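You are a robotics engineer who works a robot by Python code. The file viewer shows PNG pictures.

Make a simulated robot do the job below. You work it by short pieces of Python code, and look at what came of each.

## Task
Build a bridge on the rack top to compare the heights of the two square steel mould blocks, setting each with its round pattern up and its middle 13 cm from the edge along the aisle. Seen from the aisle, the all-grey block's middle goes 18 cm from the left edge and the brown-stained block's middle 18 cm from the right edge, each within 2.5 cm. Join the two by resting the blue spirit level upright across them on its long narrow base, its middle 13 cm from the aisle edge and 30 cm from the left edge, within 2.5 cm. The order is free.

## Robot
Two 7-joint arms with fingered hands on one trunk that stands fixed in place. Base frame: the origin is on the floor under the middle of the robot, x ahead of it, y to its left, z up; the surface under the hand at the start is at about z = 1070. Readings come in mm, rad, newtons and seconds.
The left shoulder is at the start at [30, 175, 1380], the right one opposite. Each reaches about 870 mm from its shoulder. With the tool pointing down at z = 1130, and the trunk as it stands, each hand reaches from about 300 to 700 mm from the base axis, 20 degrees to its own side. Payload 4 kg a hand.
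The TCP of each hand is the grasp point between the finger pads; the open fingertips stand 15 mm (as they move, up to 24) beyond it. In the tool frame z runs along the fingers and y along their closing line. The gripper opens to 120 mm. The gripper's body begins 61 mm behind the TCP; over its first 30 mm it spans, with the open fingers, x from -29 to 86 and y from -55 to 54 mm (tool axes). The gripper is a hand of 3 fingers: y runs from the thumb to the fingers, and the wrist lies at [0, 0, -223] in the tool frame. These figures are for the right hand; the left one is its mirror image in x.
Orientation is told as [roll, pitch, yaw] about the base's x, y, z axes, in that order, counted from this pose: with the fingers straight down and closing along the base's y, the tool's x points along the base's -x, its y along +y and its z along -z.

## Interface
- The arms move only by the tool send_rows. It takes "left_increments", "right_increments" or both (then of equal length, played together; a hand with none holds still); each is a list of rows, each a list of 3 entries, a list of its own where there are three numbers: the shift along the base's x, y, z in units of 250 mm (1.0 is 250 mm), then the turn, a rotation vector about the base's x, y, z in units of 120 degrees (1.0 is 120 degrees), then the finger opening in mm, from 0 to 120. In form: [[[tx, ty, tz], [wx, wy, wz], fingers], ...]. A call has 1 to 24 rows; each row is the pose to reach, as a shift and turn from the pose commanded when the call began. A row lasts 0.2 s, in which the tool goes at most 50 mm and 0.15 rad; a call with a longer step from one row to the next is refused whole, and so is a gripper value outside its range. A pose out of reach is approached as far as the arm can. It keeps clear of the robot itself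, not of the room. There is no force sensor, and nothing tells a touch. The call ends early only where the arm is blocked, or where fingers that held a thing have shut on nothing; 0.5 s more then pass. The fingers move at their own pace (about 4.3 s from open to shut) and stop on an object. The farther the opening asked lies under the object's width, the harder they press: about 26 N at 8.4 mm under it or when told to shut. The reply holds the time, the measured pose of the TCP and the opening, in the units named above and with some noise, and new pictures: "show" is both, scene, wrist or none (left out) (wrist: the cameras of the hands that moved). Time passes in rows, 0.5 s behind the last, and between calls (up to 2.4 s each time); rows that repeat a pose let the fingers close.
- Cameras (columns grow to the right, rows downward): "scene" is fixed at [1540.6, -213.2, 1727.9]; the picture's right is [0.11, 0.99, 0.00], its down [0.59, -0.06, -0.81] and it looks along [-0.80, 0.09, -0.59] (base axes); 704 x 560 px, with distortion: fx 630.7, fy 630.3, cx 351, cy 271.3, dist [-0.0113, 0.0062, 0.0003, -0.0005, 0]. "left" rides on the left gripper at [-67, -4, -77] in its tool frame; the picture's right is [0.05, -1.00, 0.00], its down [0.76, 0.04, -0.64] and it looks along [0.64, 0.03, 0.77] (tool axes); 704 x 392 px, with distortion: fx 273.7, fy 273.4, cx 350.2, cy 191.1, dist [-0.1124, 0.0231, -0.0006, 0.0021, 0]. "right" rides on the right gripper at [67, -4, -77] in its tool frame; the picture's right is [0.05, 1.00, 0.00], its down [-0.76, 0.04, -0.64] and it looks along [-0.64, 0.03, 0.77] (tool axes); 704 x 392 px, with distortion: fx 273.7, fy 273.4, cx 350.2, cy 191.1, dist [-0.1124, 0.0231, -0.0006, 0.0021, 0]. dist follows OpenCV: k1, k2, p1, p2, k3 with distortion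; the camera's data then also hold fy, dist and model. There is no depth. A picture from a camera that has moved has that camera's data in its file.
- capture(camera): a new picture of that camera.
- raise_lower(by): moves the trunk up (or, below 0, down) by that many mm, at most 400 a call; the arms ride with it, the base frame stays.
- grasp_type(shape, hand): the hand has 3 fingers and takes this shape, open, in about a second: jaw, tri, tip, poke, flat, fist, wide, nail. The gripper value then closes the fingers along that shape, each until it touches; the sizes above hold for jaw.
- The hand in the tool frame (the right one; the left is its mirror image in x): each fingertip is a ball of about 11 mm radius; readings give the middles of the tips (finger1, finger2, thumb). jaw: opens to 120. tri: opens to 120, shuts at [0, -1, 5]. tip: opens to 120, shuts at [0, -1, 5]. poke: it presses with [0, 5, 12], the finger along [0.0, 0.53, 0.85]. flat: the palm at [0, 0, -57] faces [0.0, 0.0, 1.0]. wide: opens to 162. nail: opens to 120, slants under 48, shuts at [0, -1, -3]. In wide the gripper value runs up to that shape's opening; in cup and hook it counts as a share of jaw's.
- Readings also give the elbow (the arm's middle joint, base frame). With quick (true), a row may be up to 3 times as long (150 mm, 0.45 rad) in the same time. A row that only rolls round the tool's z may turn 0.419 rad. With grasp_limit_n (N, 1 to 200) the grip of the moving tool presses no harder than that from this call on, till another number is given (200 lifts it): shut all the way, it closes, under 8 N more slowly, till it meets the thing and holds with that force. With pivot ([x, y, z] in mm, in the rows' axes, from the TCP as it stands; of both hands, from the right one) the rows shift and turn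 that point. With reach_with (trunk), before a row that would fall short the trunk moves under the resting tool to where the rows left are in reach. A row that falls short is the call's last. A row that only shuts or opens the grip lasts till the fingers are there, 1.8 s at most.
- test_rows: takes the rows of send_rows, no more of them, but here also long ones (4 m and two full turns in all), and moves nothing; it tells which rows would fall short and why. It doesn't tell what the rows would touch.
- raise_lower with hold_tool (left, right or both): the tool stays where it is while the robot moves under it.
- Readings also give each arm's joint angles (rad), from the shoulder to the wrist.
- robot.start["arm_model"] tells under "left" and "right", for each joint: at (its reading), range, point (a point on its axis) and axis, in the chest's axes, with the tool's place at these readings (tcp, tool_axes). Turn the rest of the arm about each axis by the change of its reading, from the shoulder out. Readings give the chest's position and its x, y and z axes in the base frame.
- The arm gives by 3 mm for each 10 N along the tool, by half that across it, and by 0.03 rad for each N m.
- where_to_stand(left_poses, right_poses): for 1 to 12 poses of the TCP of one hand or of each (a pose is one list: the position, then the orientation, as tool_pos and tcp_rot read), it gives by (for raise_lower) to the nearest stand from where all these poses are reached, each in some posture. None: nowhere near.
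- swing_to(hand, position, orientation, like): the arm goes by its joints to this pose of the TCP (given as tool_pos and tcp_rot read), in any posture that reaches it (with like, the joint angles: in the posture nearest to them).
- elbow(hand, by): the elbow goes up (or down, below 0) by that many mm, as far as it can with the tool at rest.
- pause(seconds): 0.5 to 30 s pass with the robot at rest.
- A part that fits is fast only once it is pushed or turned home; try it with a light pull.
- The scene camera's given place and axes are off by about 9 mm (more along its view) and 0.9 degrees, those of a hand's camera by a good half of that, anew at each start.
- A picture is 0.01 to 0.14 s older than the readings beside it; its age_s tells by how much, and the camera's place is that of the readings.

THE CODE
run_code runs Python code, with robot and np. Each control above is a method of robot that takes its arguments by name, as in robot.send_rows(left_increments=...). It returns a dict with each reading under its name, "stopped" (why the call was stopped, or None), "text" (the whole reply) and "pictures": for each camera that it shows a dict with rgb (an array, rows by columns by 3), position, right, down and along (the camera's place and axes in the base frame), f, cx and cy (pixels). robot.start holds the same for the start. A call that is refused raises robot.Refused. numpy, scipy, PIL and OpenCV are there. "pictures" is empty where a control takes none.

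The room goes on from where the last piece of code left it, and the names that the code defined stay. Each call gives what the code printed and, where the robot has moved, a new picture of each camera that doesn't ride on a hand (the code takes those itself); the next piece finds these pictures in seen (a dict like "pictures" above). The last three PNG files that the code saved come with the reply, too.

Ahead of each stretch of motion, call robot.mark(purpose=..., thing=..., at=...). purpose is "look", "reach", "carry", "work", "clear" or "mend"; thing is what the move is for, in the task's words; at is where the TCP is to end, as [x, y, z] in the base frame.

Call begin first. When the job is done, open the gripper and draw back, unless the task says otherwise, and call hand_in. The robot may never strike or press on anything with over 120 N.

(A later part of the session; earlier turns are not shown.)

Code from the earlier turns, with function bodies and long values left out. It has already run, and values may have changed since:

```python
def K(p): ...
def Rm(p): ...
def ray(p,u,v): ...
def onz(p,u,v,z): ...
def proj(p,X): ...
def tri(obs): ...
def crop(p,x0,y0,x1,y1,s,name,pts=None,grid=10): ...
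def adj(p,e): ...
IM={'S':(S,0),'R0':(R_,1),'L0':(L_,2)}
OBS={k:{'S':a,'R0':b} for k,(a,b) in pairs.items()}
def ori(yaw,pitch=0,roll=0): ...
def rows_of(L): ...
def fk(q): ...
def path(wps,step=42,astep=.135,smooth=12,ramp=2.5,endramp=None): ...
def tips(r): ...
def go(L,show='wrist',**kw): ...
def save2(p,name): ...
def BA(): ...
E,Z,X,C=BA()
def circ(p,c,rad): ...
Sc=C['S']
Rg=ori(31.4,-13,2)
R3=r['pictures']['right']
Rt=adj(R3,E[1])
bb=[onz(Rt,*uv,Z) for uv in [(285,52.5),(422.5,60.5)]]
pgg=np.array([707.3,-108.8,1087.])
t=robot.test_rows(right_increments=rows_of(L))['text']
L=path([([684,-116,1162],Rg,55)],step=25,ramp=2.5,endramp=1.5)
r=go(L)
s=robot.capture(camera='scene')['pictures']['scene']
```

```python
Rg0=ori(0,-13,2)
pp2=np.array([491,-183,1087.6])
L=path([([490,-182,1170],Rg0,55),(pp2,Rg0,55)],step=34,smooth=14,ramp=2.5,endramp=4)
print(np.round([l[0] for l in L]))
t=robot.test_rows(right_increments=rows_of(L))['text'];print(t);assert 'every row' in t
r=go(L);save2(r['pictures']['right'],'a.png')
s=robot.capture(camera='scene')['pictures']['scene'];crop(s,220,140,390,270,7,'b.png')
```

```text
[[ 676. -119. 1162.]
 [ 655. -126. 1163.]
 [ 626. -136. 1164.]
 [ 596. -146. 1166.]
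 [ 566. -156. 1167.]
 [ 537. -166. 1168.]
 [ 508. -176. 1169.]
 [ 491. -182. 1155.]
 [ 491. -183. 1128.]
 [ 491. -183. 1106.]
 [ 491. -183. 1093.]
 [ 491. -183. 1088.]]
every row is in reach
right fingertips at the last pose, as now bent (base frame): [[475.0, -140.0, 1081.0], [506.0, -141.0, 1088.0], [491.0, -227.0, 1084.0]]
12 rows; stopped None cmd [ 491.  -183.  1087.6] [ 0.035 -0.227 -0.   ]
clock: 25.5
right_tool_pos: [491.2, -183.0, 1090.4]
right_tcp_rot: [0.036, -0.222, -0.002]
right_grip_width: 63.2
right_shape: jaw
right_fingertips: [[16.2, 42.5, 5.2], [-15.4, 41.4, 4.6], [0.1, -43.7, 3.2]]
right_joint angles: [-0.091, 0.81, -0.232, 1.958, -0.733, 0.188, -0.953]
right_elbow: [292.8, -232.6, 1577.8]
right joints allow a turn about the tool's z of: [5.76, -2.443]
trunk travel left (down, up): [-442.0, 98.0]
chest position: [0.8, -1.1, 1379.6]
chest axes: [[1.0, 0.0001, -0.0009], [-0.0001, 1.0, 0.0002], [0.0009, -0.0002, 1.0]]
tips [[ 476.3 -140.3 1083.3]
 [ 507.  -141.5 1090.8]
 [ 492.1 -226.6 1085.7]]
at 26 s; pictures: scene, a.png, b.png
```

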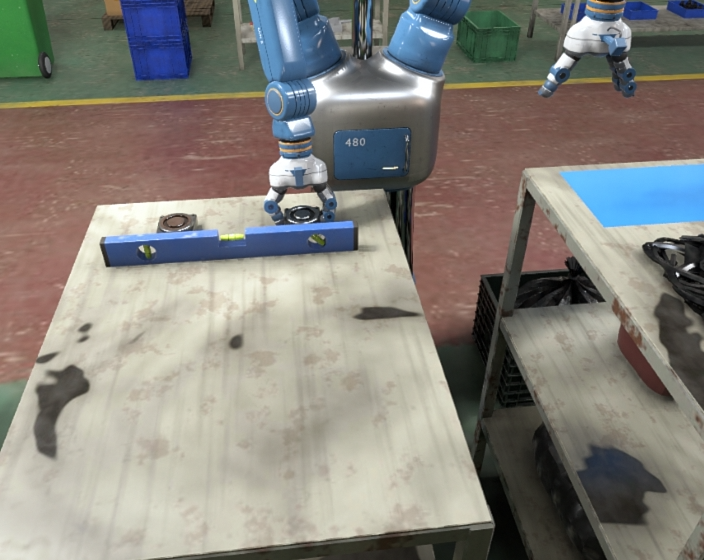

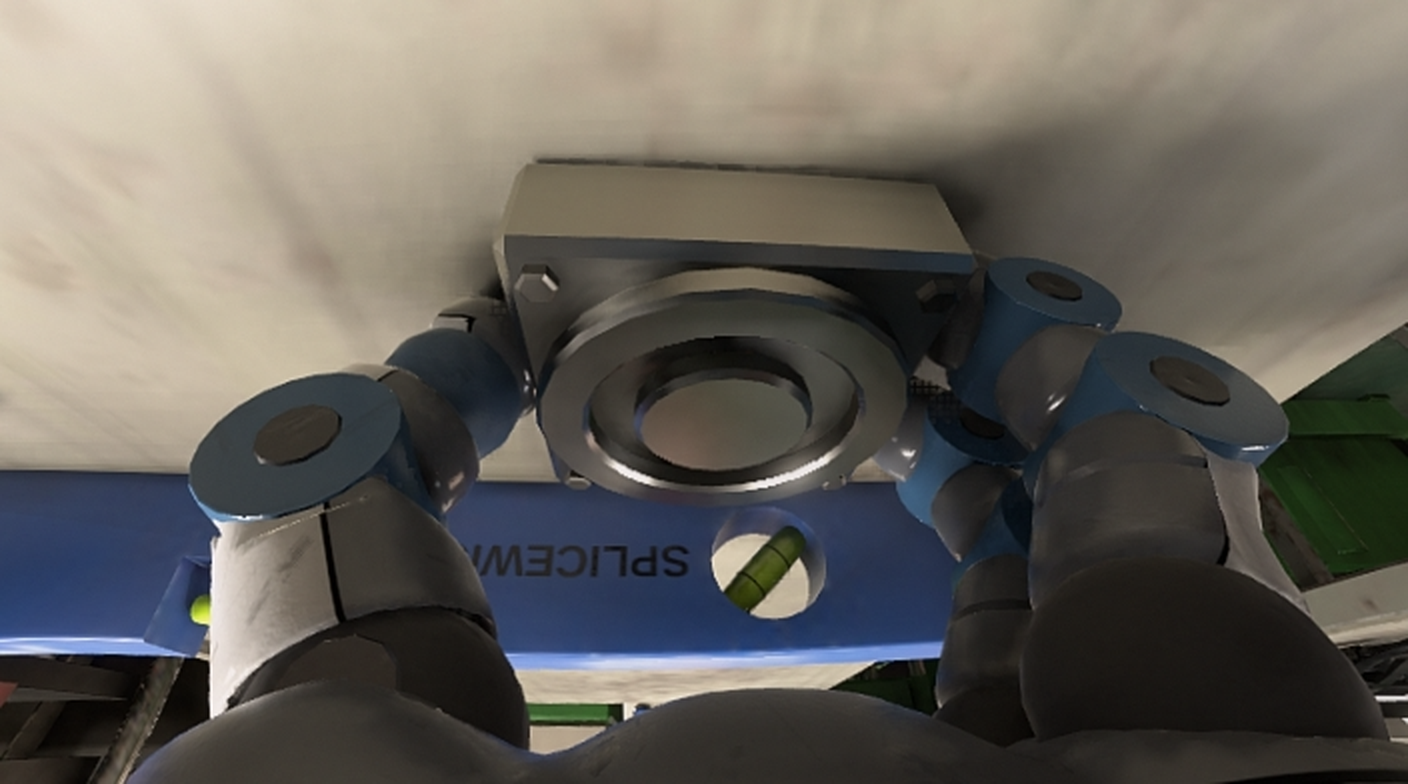

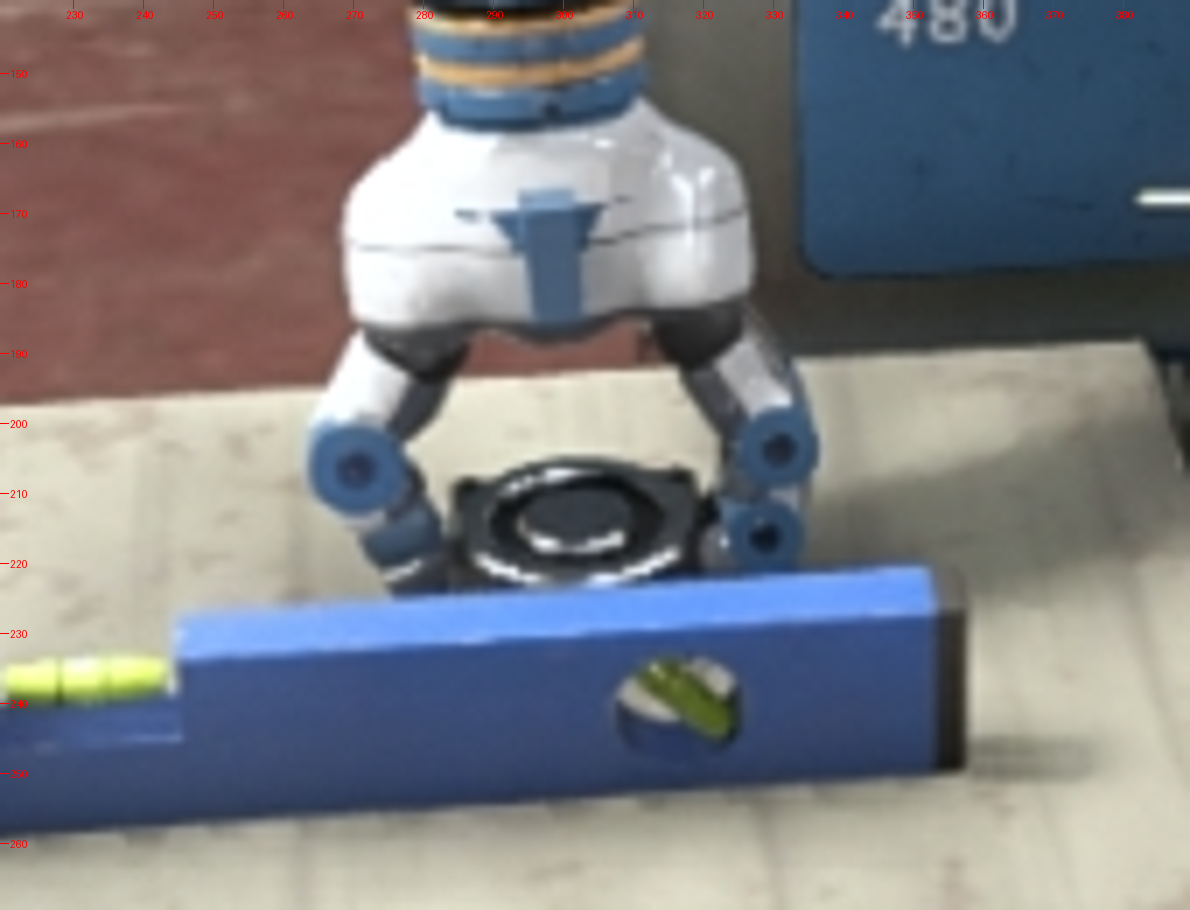

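```python
robot.mark(purpose='clear',thing='all-grey mould block',at=list(map(float,pp2)))
r=go([(pp2,Rg0,84)],show='none')
assert r['right_grip_width']>78
Rl=ori(-90,0,2.5)
robot.mark(purpose='reach',thing='blue spirit level',at=[577,-311.6,1092])
L=path([([491,-184,1135],ori(-2,-12,2),84),([502,-205,1166],ori(-18,-10,2),80),([572,-304,1166],ori(-84,-1,2.5),52),([577.4,-312,1150],Rl,52)],step=40,astep=.143,smooth=8,ramp=1.5,endramp=1.5)
print(np.round([np.r_[l[0],l[1].as_euler('xyz',degrees=True),l[2]] for l in L]))
t=robot.test_rows(right_increments=rows_of(L))['text'];print(t);assert 'every row' in t
r=go(L);R4=r['pictures']['right'];save2(R4,'a.png')
s=robot.capture(camera='scene')['pictures']['scene'];crop(s,90,130,370,280,5,'b.png',pts=proj(Sc,[[493,-420.5,1097.4],[493,-182.5,1096]]))
```

```text
1 rows; stopped None cmd [ 491.  -183.  1087.6] [ 0.035 -0.227  0.   ]
clock: 26.9
right_tool_pos: [489.9, -182.4, 1089.5]
right_tcp_rot: [0.034, -0.223, -0.001]
right_grip_width: 85.3
right_shape: jaw
right_fingertips: [[16.0, 53.7, 4.4], [-15.4, 53.0, 5.5], [0.2, -54.0, 1.9]]
right_joint angles: [-0.098, 0.813, -0.239, 1.96, -0.735, 0.185, -0.948]
right_elbow: [293.7, -228.6, 1574.5]
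right joints allow a turn about the tool's z of: [5.76, -2.443]
trunk travel left (down, up): [-442.0, 98.0]
chest position: [0.2, -0.6, 1381.1]
chest axes: [[1.0, 0.0001, -0.0004], [-0.0001, 1.0, 0.0], [0.0004, 0.0, 1.0]]
tips [[ 474.9 -128.6 1083.5]
 [ 505.8 -129.3 1089.3]
 [ 490.5 -236.3 1085.8]]
[[ 4.910e+02 -1.830e+02  1.105e+03  2.000e+00 -1.300e+01 -1.000e+00
   8.400e+01]
 [ 4.920e+02 -1.860e+02  1.137e+03  2.000e+00 -1.200e+01 -4.000e+00
   8.400e+01]
 [ 4.970e+02 -1.960e+02  1.152e+03  2.000e+00 -1.100e+01 -1.100e+01
   8.200e+01]
 [ 5.030e+02 -2.060e+02  1.165e+03  2.000e+00 -1.000e+01 -1.900e+01
   8.000e+01]
 [ 5.110e+02 -2.170e+02  1.166e+03  3.000e+00 -9.000e+00 -2.600e+01
   7.700e+01]
 [ 5.190e+02 -2.280e+02  1.166e+03  3.000e+00 -8.000e+00 -3.400e+01
   7.300e+01]
 [ 5.270e+02 -2.400e+02  1.166e+03  3.000e+00 -7.000e+00 -4.100e+01
   7.000e+01]
 [ 5.350e+02 -2.510e+02  1.166e+03  4.000e+00 -6.000e+00 -4.900e+01
   6.700e+01]
 [ 5.430e+02 -2.620e+02  1.166e+03  4.000e+00 -5.000e+00 -5.600e+01
   6.400e+01]
 [ 5.510e+02 -2.740e+02  1.166e+03  4.000e+00 -4.000e+00 -6.400e+01
   6.100e+01]
 [ 5.590e+02 -2.850e+02  1.166e+03  3.000e+00 -3.000e+00 -7.100e+01
   5.700e+01]
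 [ 5.670e+02 -2.960e+02  1.166e+03  3.000e+00 -2.000e+00 -7.900e+01
   5.400e+01]
 [ 5.740e+02 -3.070e+02  1.159e+03  3.000e+00 -1.000e+00 -8.600e+01
   5.200e+01]
 [ 5.770e+02 -3.120e+02  1.150e+03  2.000e+00  0.000e+00 -9.000e+01
   5.200e+01]]
every row is in reach
right fingertips at the last pose, as now bent (base frame): [[631.0, -296.0, 1148.0], [629.0, -327.0, 1148.0], [523.0, -312.0, 1145.0]]
14 rows; stopped None cmd [ 577.4 -312.  1150. ] [ 0.044  0.    -1.571]
clock: 30.1
right_tool_pos: [575.7, -311.6, 1150.1]
right_tcp_rot: [0.041, 0.002, -1.575]
right_grip_width: 50.2
right_shape: jaw
right_fingertips: [[14.7, 35.8, 4.3], [-15.3, 36.0, 5.1], [-0.7, -37.2, 2.3]]
right_joint angles: [0.056, 0.899, -0.318, 1.3, -0.106, 0.841, -0.178]
right_elbow: [308.7, -264.1, 1540.8]
right joints allow a turn about the tool's z of: [3.84, -3.316]
trunk travel left (down, up): [-442.0, 98.0]
chest position: [0.5, -0.7, 1381.1]
chest axes: [[1.0, 0.0, -0.0006], [0.0, 1.0, 0.0001], [0.0006, -0.0001, 1.0]]
tips [[ 611.7 -297.  1147.3]
 [ 611.8 -327.  1146.4]
 [ 538.6 -312.1 1146.3]]
at 30 s; pictures: scene, a.png, b.png
```

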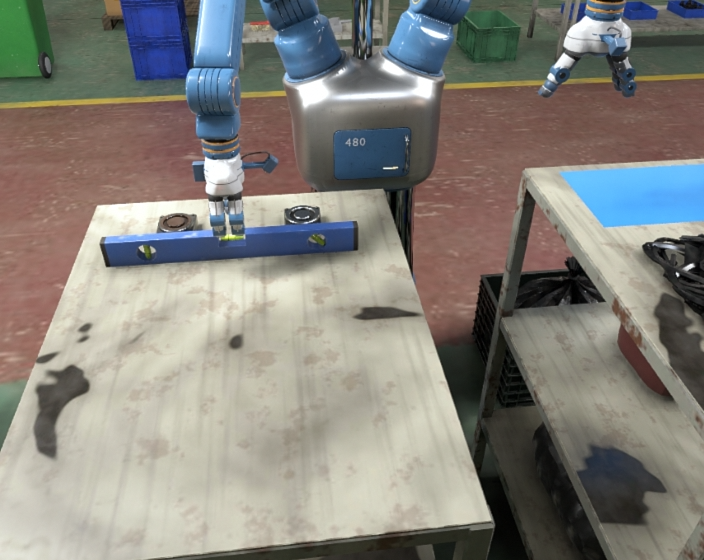

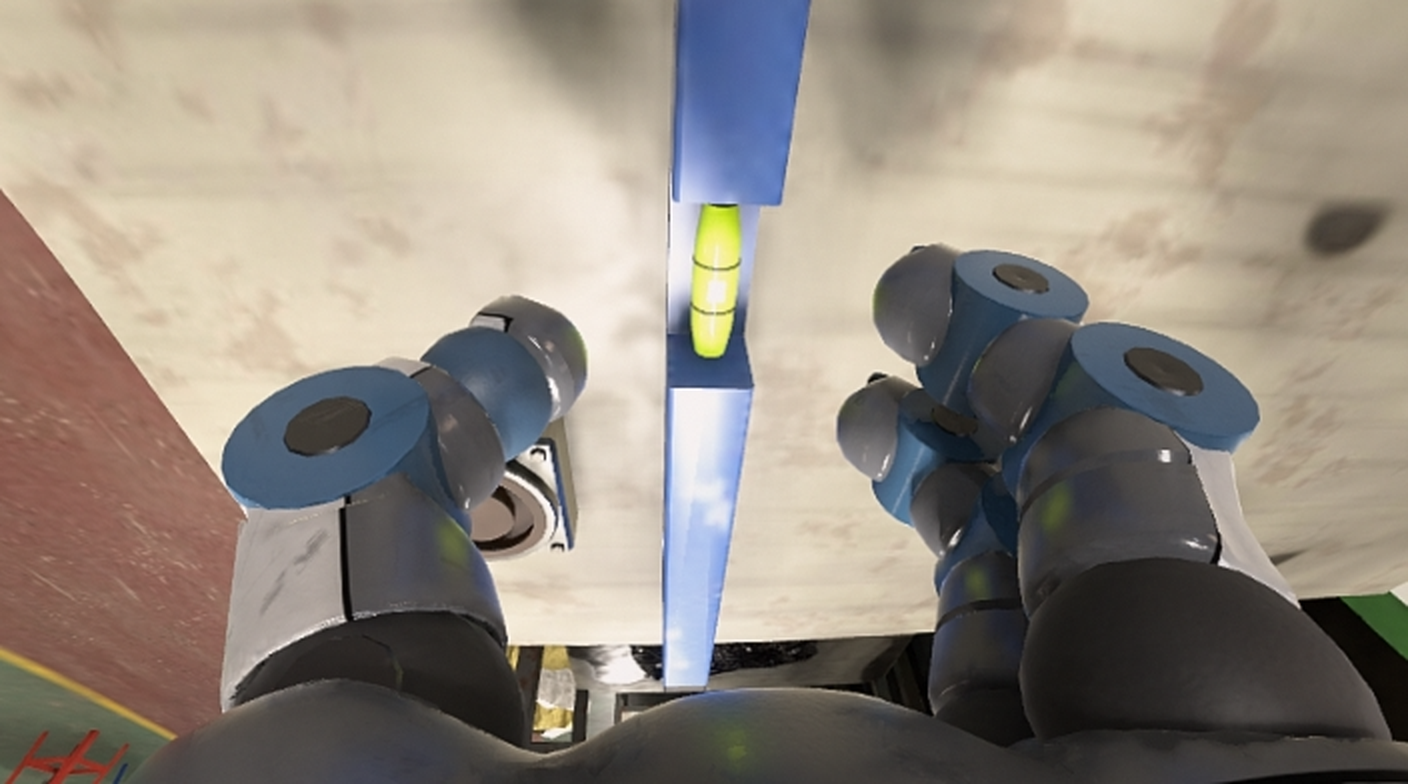

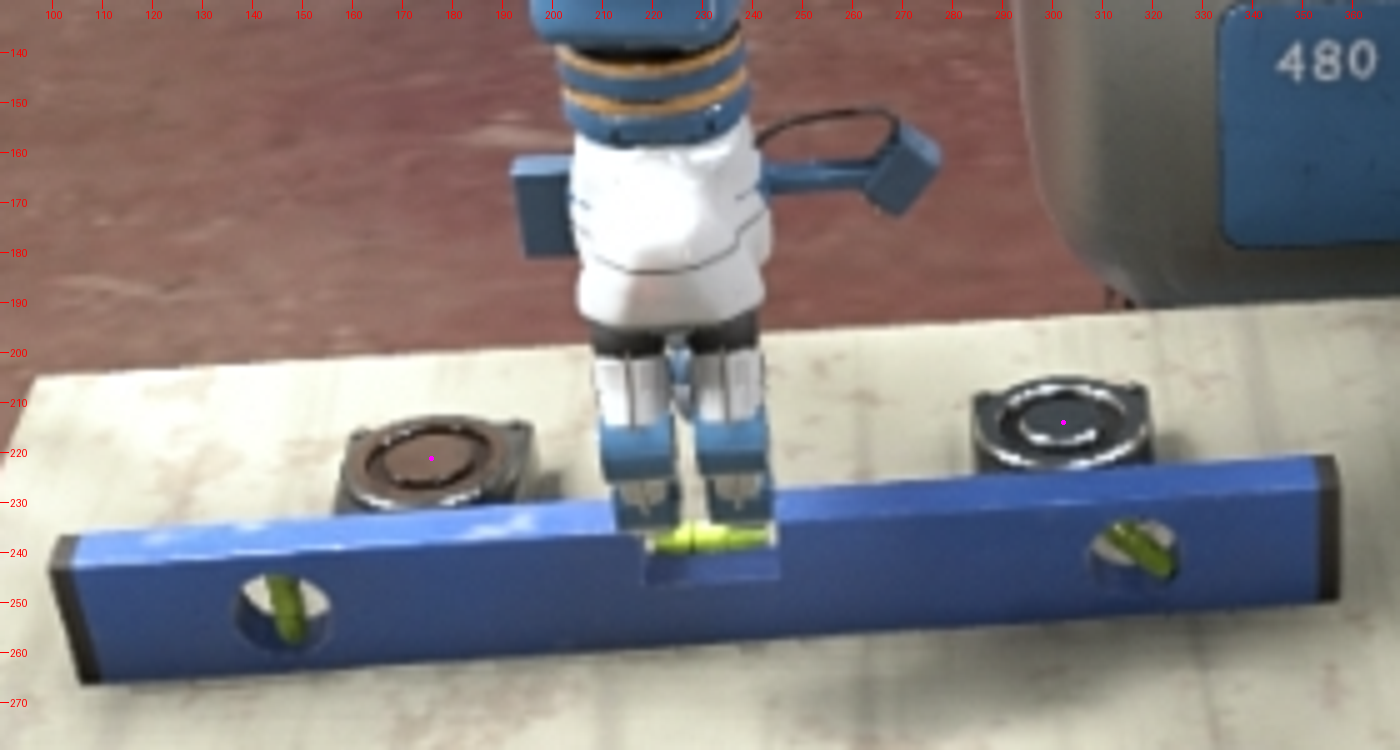

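```python
np.set_printoptions(suppress=True)
IM['R4']=(R4,1);IM['R3']=(R3,1)
OBS['notchL_near']['R4']=(337.5,100.3);OBS['notchL_far']['R4']=(391,102.5)
OBS['notchR_near']['R4']=(333.3,192.8);OBS['notchR_far']['R4']=(376.5,193.8)
OBS['spot']['R4']=(671,113.5)
OBS['farleft']['R3']=(257.5,306.5)
OBS['greyc']={'S':(355.3,278.7),'R3':(350,145.5)}
E,Z,X,C=BA();Sc=C['S']
for k in X:print(k,np.round(X[k],1))
print('lev',[np.round(onz(C['R4'],*uv,X['notchL_near'][2]),1) for uv in [(339,1),(405,1),(332,344),(353,344)]])
print('aisle edge',[np.round(onz(C['R4'],*uv,Z),1) for uv in [(0,94),(120,252)]],'right edge',[np.round(onz(C['R4'],*uv,Z),1) for uv in [(260,322.5),(460,317.5)]])
print('blocks',onz(Sc,175.2,221.3,X['brown'][2]),onz(Sc,301.2,213.5,X['greyc'][2]))
```

```text
cost 15.255319216172243 z 1070.716442518533 +- 1.1121829734914128
[[ 2.8  -4.7   3.41  0.28 -0.42 -0.35]
 [-4.02  3.99  0.38 -0.23 -0.6  -0.25]
 [ 0.54  2.9   0.03  0.25 -0.05 -0.23]]
spot [ 810.8 -302.1 1070.6]
spot2 [ 750.2 -538.5 1070.6]
spot3 [ 776.5 -536.1 1070.7]
tip [1001.4 -521.4 1070.7]
farleft [1147.7   -3.6 1070.7]
brown [ 660.2 -281.2 1098.6]
lev_top_near_R [ 569.3 -535.4 1121.9]
lev_top_far_R [ 590.  -536.1 1121.7]
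notchR_near [ 567.8 -336.1 1121.7]
notchR_far [ 589.9 -335.9 1122.3]
notchL_near [ 568.6 -287.5 1121.9]
notchL_far [ 590.3 -287.4 1122.2]
nearleft [ 365.9   -4.7 1070.6]
nearright [ 366.4 -597.7 1070.8]
farright [1148.2 -596.8 1070.7]
bNR [ 626.3 -316.5 1070.7]
bFR [ 693.6 -314.3 1093.2]
bFL [ 691.8 -245.8 1092.6]
gW [ 698.  -153.1 1070.9]
greyc [ 709.8 -106.1 1097.1]
lev [array([ 568.1, -252.7, 1121.9]), array([ 590.2, -251.5, 1121.9]), array([ 568.5, -536.7, 1121.9]), array([ 589.9, -538.2, 1121.9])]
aisle edge [array([ 363.7, -303.2, 1070.7]), array([ 363.6, -455.9, 1070.7])] right edge [array([ 475.9, -600. , 1070.7]), array([ 744.4, -602.3, 1070.7])]
blocks [ 494.94295522 -421.26941378 1098.6252158 ] [ 492.25017949 -184.16708144 1097.08288998]
at 30 s; pictures: none, as the robot has not moved
```

```python
Rl=ori(-90,0,3.2)
pl=np.array([580.3,-312,1090.5])
L=[(p,R,42) for p,R,g in path([(pl,Rl,42)],step=24,ramp=1.5,endramp=2.5)]
r=go(L);save2(r['pictures']['right'],'c.png')
p=adj(r['pictures']['right'],E[1]);uv=proj(p,[[579,-380,1122]])[0].astype(int);col=p['rgb'][min(uv[1],391),uv[0]].astype(int);print(uv,col)
if abs(r['right_tool_pos'][2]-1091)<3 and not r['stopped'] and col[2]>col[0]+10:
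    r=go([(pl,Rl,8)])
save2(r['pictures']['right'],'a.png');GL=r['pictures']['right'];rl0=r
s=robot.capture(camera='scene')['pictures']['scene'];crop(s,90,150,370,290,5,'b.png')
```

```text
5 rows; stopped None cmd [ 580.3 -312.  1090.5] [ 0.056  0.    -1.571]
clock: 31.6
right_tool_pos: [580.4, -311.3, 1091.3]
right_tcp_rot: [0.055, -0.001, -1.572]
right_grip_width: 41.9
right_shape: jaw
right_fingertips: [[15.6, 32.0, 5.4], [-14.6, 32.5, 4.8], [-0.4, -32.8, 3.7]]
right_joint angles: [0.101, 1.011, -0.304, 1.271, -0.101, 0.74, -0.185]
right_elbow: [327.0, -263.4, 1506.0]
right joints allow a turn about the tool's z of: [3.84, -3.316]
trunk travel left (down, up): [-442.0, 98.0]
chest position: [0.1, -0.6, 1381.1]
chest axes: [[1.0, 0.0, -0.0004], [0.0, 1.0, 0.0], [0.0004, 0.0, 1.0]]
tips [[ 612.7 -295.7 1087.7]
 [ 613.1 -325.9 1088.3]
 [ 547.9 -311.7 1085.8]]
[348 342] [252 253 255]
at 32 s; pictures: scene, c.png, a.png, b.png
```

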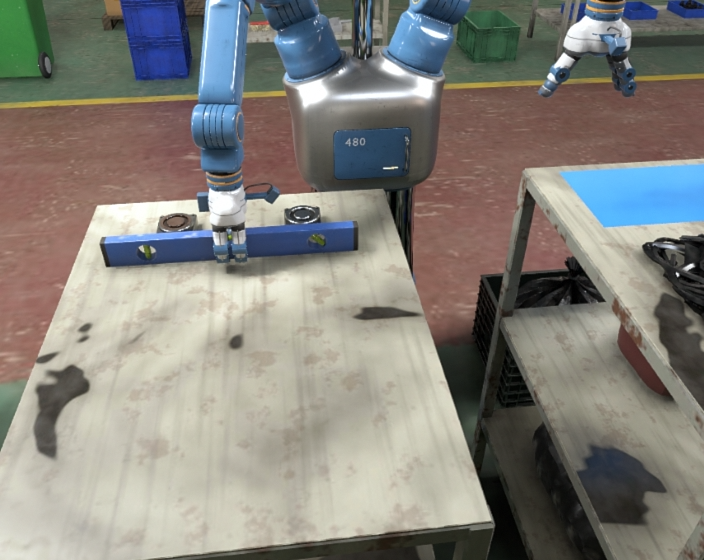

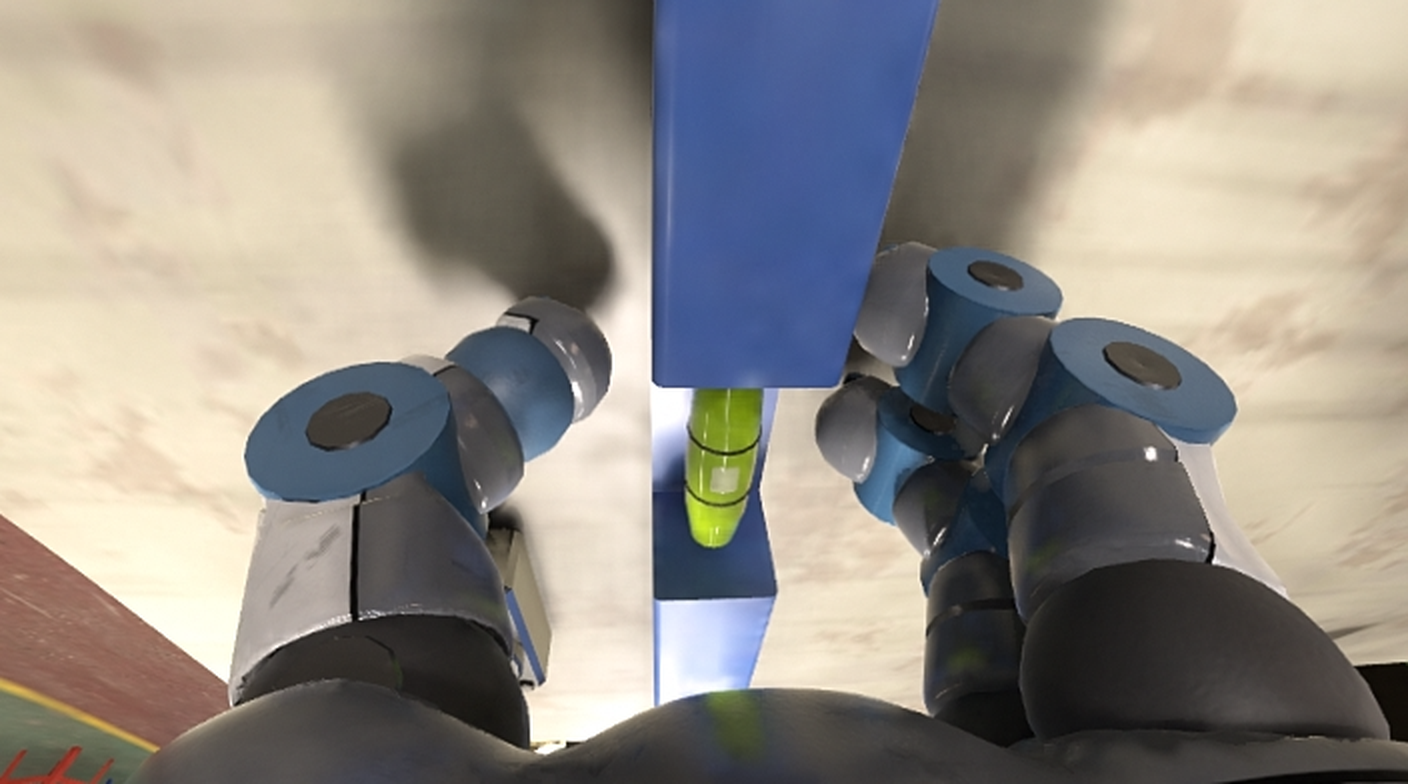

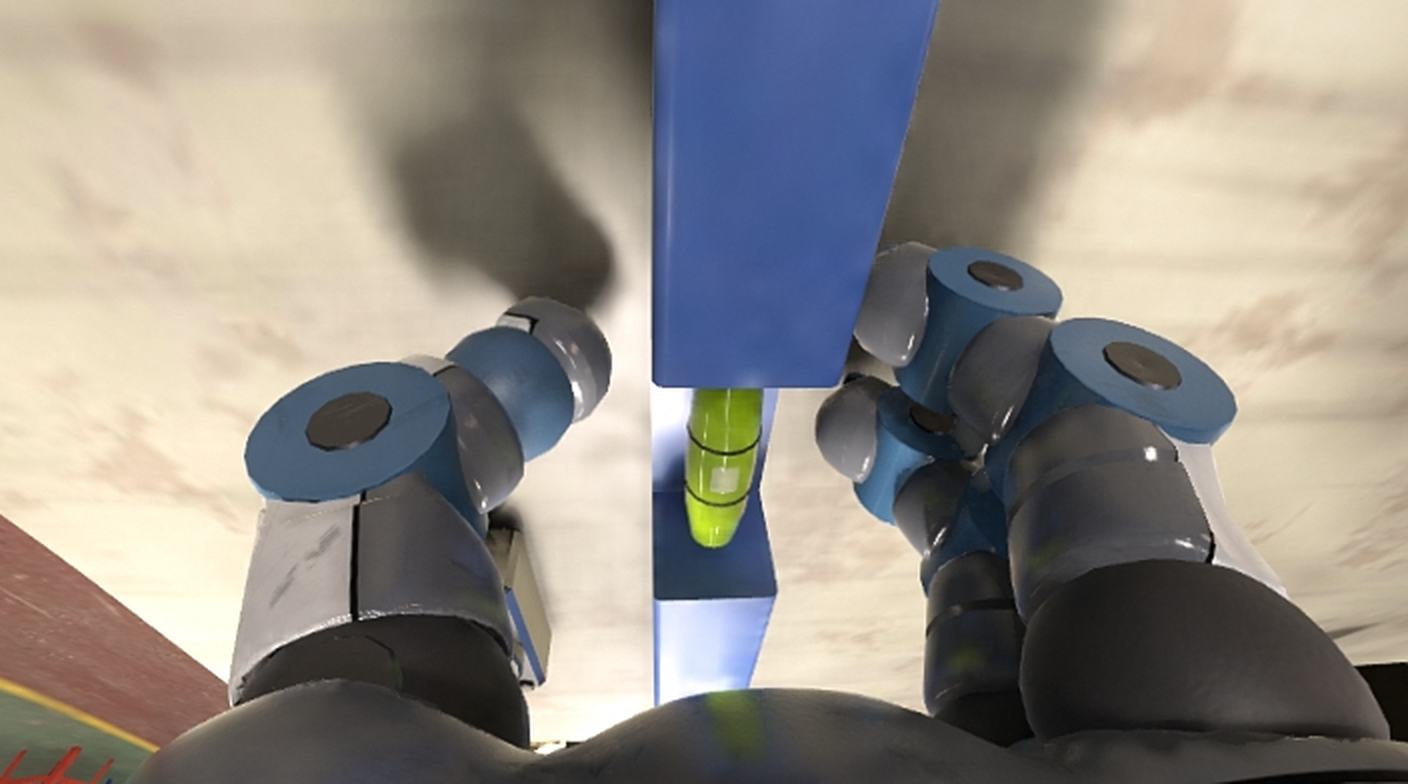

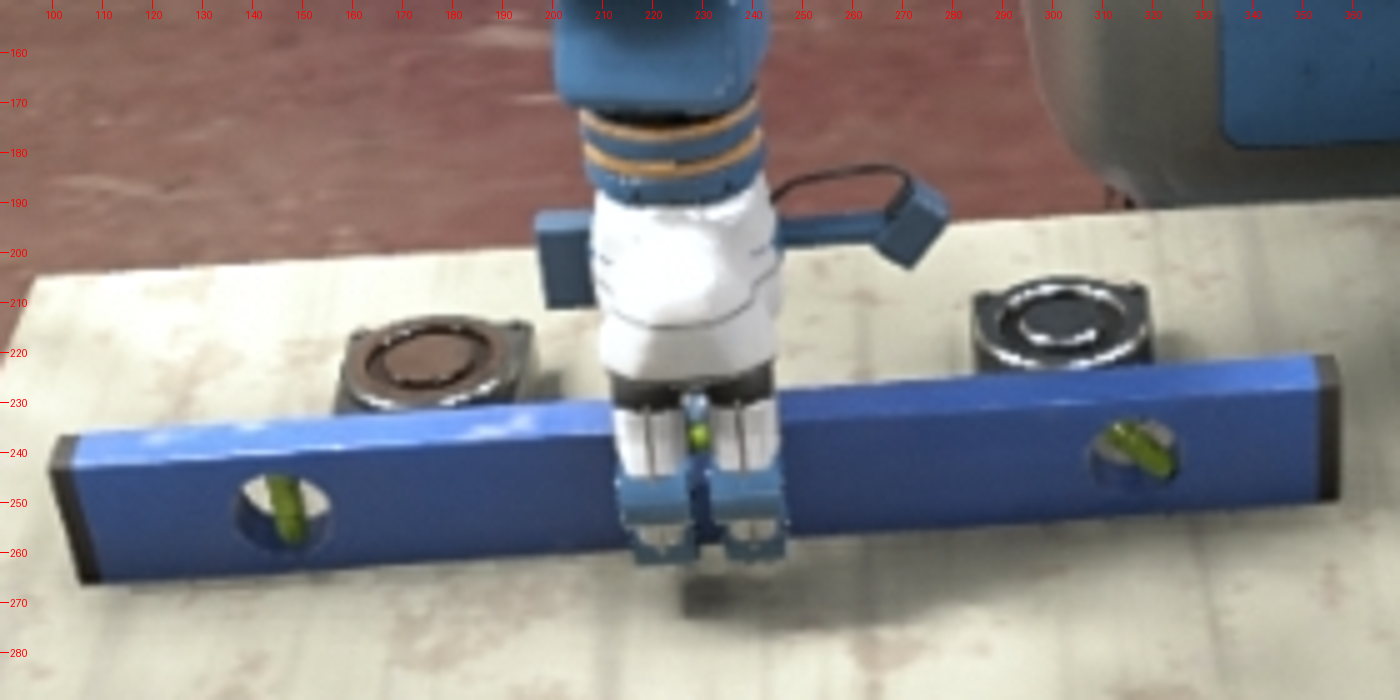

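```python
r=go([(pl,Rl,0)])
save2(r['pictures']['right'],'a.png');GL=r['pictures']['right'];rl0=r
s=robot.capture(camera='scene')['pictures']['scene'];crop(s,90,150,370,290,5,'b.png')
```

```text
1 rows; stopped None cmd [ 580.3 -312.  1090.5] [ 0.056  0.    -1.571]
clock: 34.0
right_tool_pos: [580.2, -312.1, 1091.5]
right_tcp_rot: [0.055, -0.001, -1.572]
right_grip_width: 18.8
right_shape: jaw
right_fingertips: [[15.5, 17.1, 4.5], [-15.4, 17.2, 4.5], [0.2, -22.2, 1.9]]
right_joint angles: [0.101, 1.012, -0.304, 1.271, -0.101, 0.737, -0.185]
right_elbow: [327.0, -263.4, 1502.6]
right joints allow a turn about the tool's z of: [3.84, -3.316]
trunk travel left (down, up): [-442.0, 98.0]
chest position: [1.7, -0.4, 1380.2]
chest axes: [[1.0, 0.0, -0.0008], [0.0, 1.0, 0.0002], [0.0008, -0.0002, 1.0]]
tips [[ 597.5 -296.6 1087.9]
 [ 597.6 -327.5 1088. ]
 [ 558.1 -311.9 1088.4]]
at 34 s; pictures: scene, a.png, b.png
```

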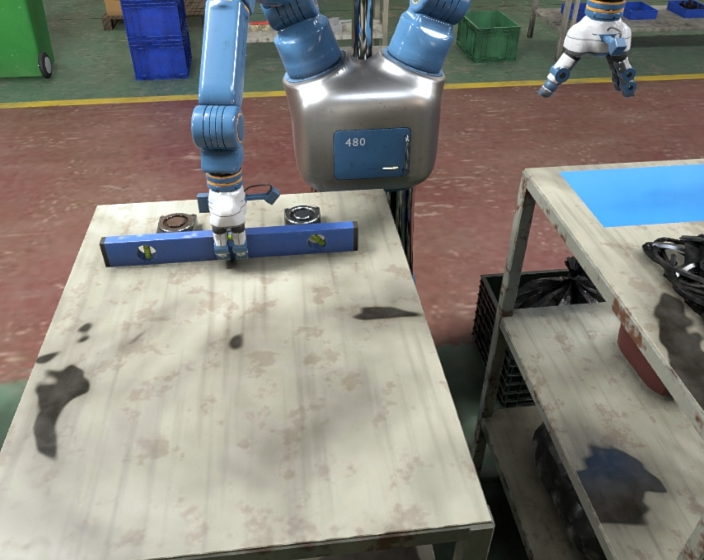

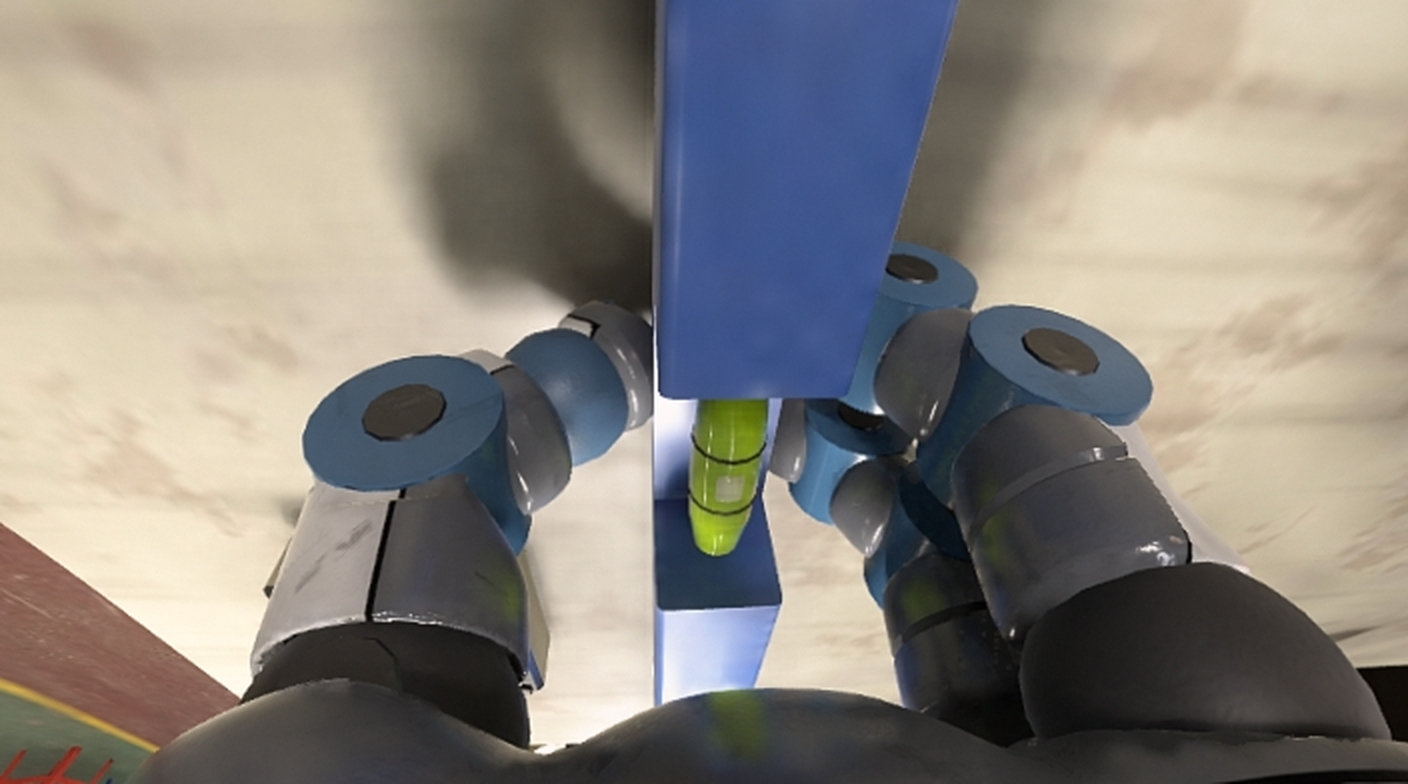

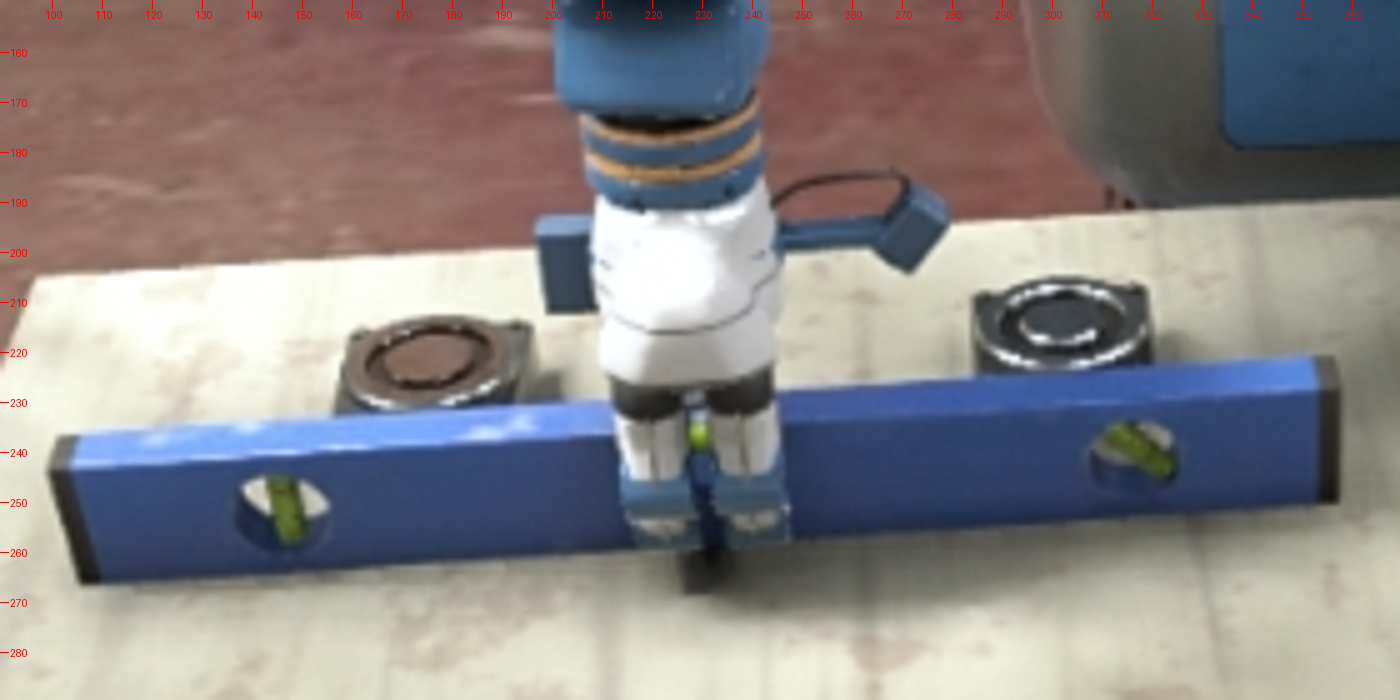

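```python
robot.mark(purpose='carry',thing='blue spirit level',at=[494.5,-302,1118])
L=path([([580,-312,1141],Rl,0),([498,-303,1143],Rl,0),([494.5,-302.5,1130],Rl,0)],step=22,smooth=7,ramp=2.5,endramp=2.5)
print(np.round([l[0] for l in L]))
r=go(L);save2(r['pictures']['right'],'a.png')
s=robot.capture(camera='scene')['pictures']['scene']
box=np.array([[x,y,z] for x in (568.2,590.2) for y in (-536.7,-86.7) for z in (1070.7,1122)])
dl=np.array(r['right_tool_pos'])-rl0['right_tool_pos']
crop(s,90,140,370,280,5,'b.png',pts=proj(Sc,box+dl))
```

```text
[[ 580. -312. 1096.]
 [ 580. -312. 1111.]
 [ 580. -312. 1132.]
 [ 568. -311. 1141.]
 [ 547. -308. 1142.]
 [ 526. -306. 1142.]
 [ 505. -304. 1142.]
 [ 496. -303. 1135.]
 [ 494. -302. 1130.]]
9 rows; stopped None cmd [ 494.5 -302.5 1130. ] [ 0.056  0.    -1.571]
clock: 36.8
right_tool_pos: [493.9, -303.9, 1130.4]
right_tcp_rot: [0.055, -0.001, -1.572]
right_grip_width: 18.8
right_shape: jaw
right_fingertips: [[15.5, 17.1, 4.5], [-15.4, 17.2, 4.5], [0.2, -22.2, 1.9]]
right_joint angles: [0.019, 0.738, -0.36, 1.735, -0.157, 0.553, -0.152]
right_elbow: [279.5, -268.4, 1582.6]
right joints allow a turn about the tool's z of: [4.189, -3.491]
trunk travel left (down, up): [-442.0, 98.0]
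chest position: [1.5, -0.4, 1380.2]
chest axes: [[1.0, 0.0, -0.0007], [0.0, 1.0, 0.0001], [0.0007, -0.0001, 1.0]]
tips [[ 511.2 -288.4 1126.8]
 [ 511.3 -319.3 1126.9]
 [ 471.8 -303.7 1127.3]]
at 37 s; pictures: scene, a.png, b.png
```

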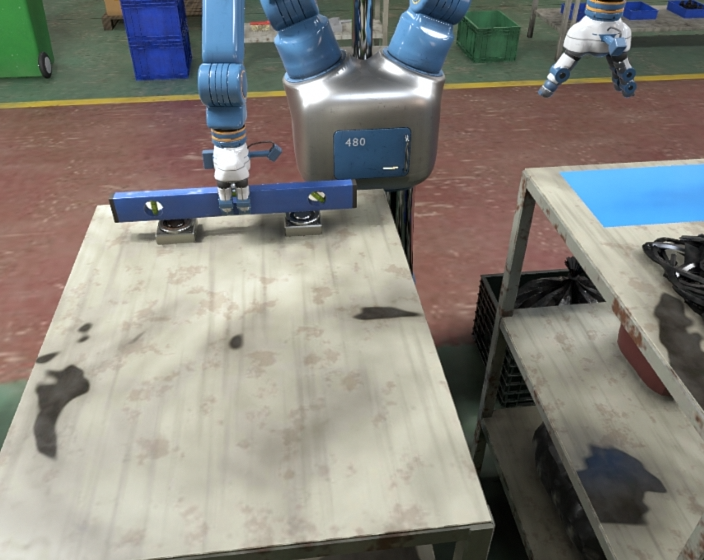

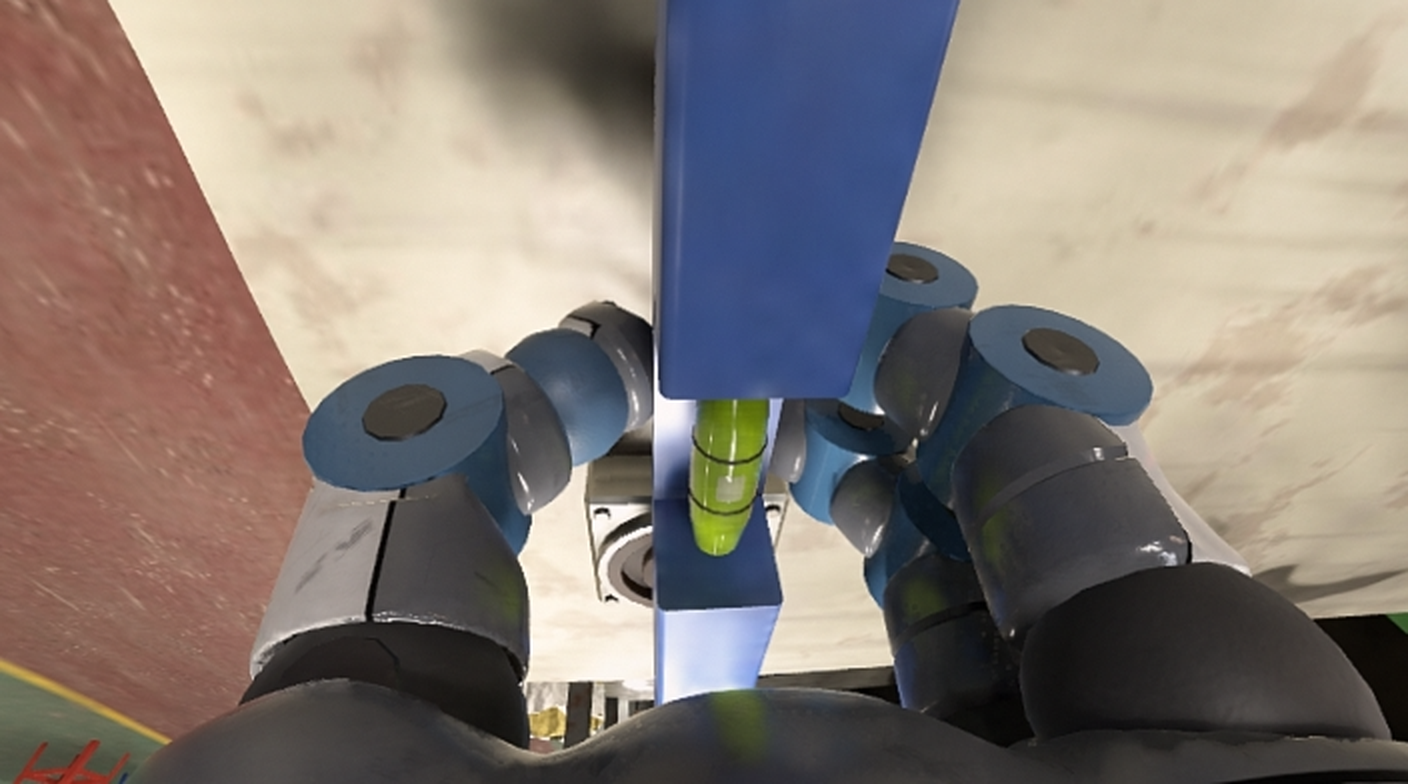

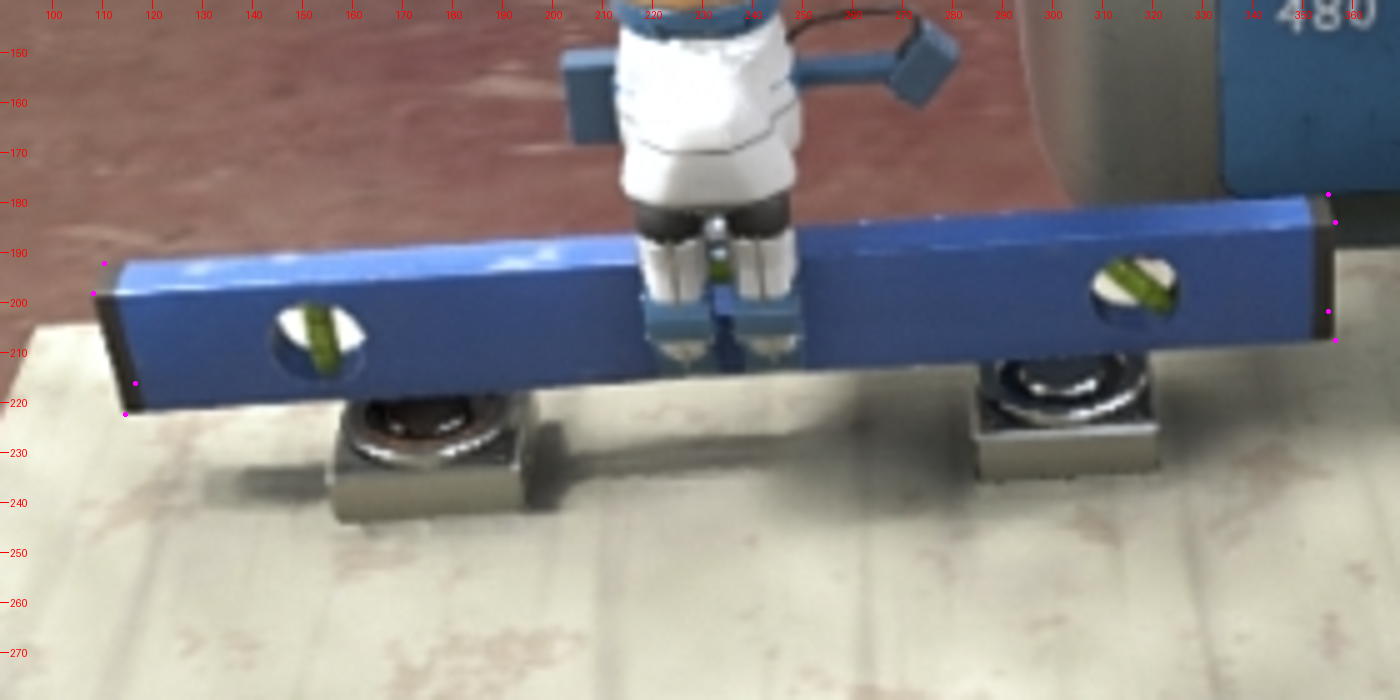

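```python
pe=np.array([495,-301.8,1116.5])
L=path([(pe,Rl,0)],step=7,ramp=1,endramp=2)
r=go(L);save2(r['pictures']['right'],'a.png')
s=robot.capture(camera='scene')['pictures']['scene']
dl=np.array(r['right_tool_pos'])-rl0['right_tool_pos']
crop(s,90,140,370,280,5,'b.png',pts=proj(Sc,box+dl))
```

```text
4 rows; stopped None cmd [ 495.  -301.8 1116.5] [ 0.056  0.    -1.571]
clock: 37.8
right_tool_pos: [494.1, -301.6, 1118.2]
right_tcp_rot: [0.06, -0.002, -1.574]
right_grip_width: 18.9
right_shape: jaw
right_fingertips: [[15.5, 17.1, 4.5], [-14.8, 17.3, 4.2], [0.2, -22.2, 1.9]]
right_joint angles: [0.028, 0.764, -0.356, 1.73, -0.154, 0.529, -0.152]
right_elbow: [282.6, -265.6, 1577.8]
right joints allow a turn about the tool's z of: [4.189, -3.491]
trunk travel left (down, up): [-442.0, 98.0]
chest position: [-0.3, 0.5, 1379.9]
chest axes: [[1.0, 0.0, -0.0002], [0.0, 1.0, 0.0], [0.0002, 0.0, 1.0]]
tips [[ 511.5 -286.2 1114.7]
 [ 511.6 -316.5 1115.1]
 [ 472.1 -301.3 1115. ]]
at 38 s; pictures: scene, a.png, b.png
```

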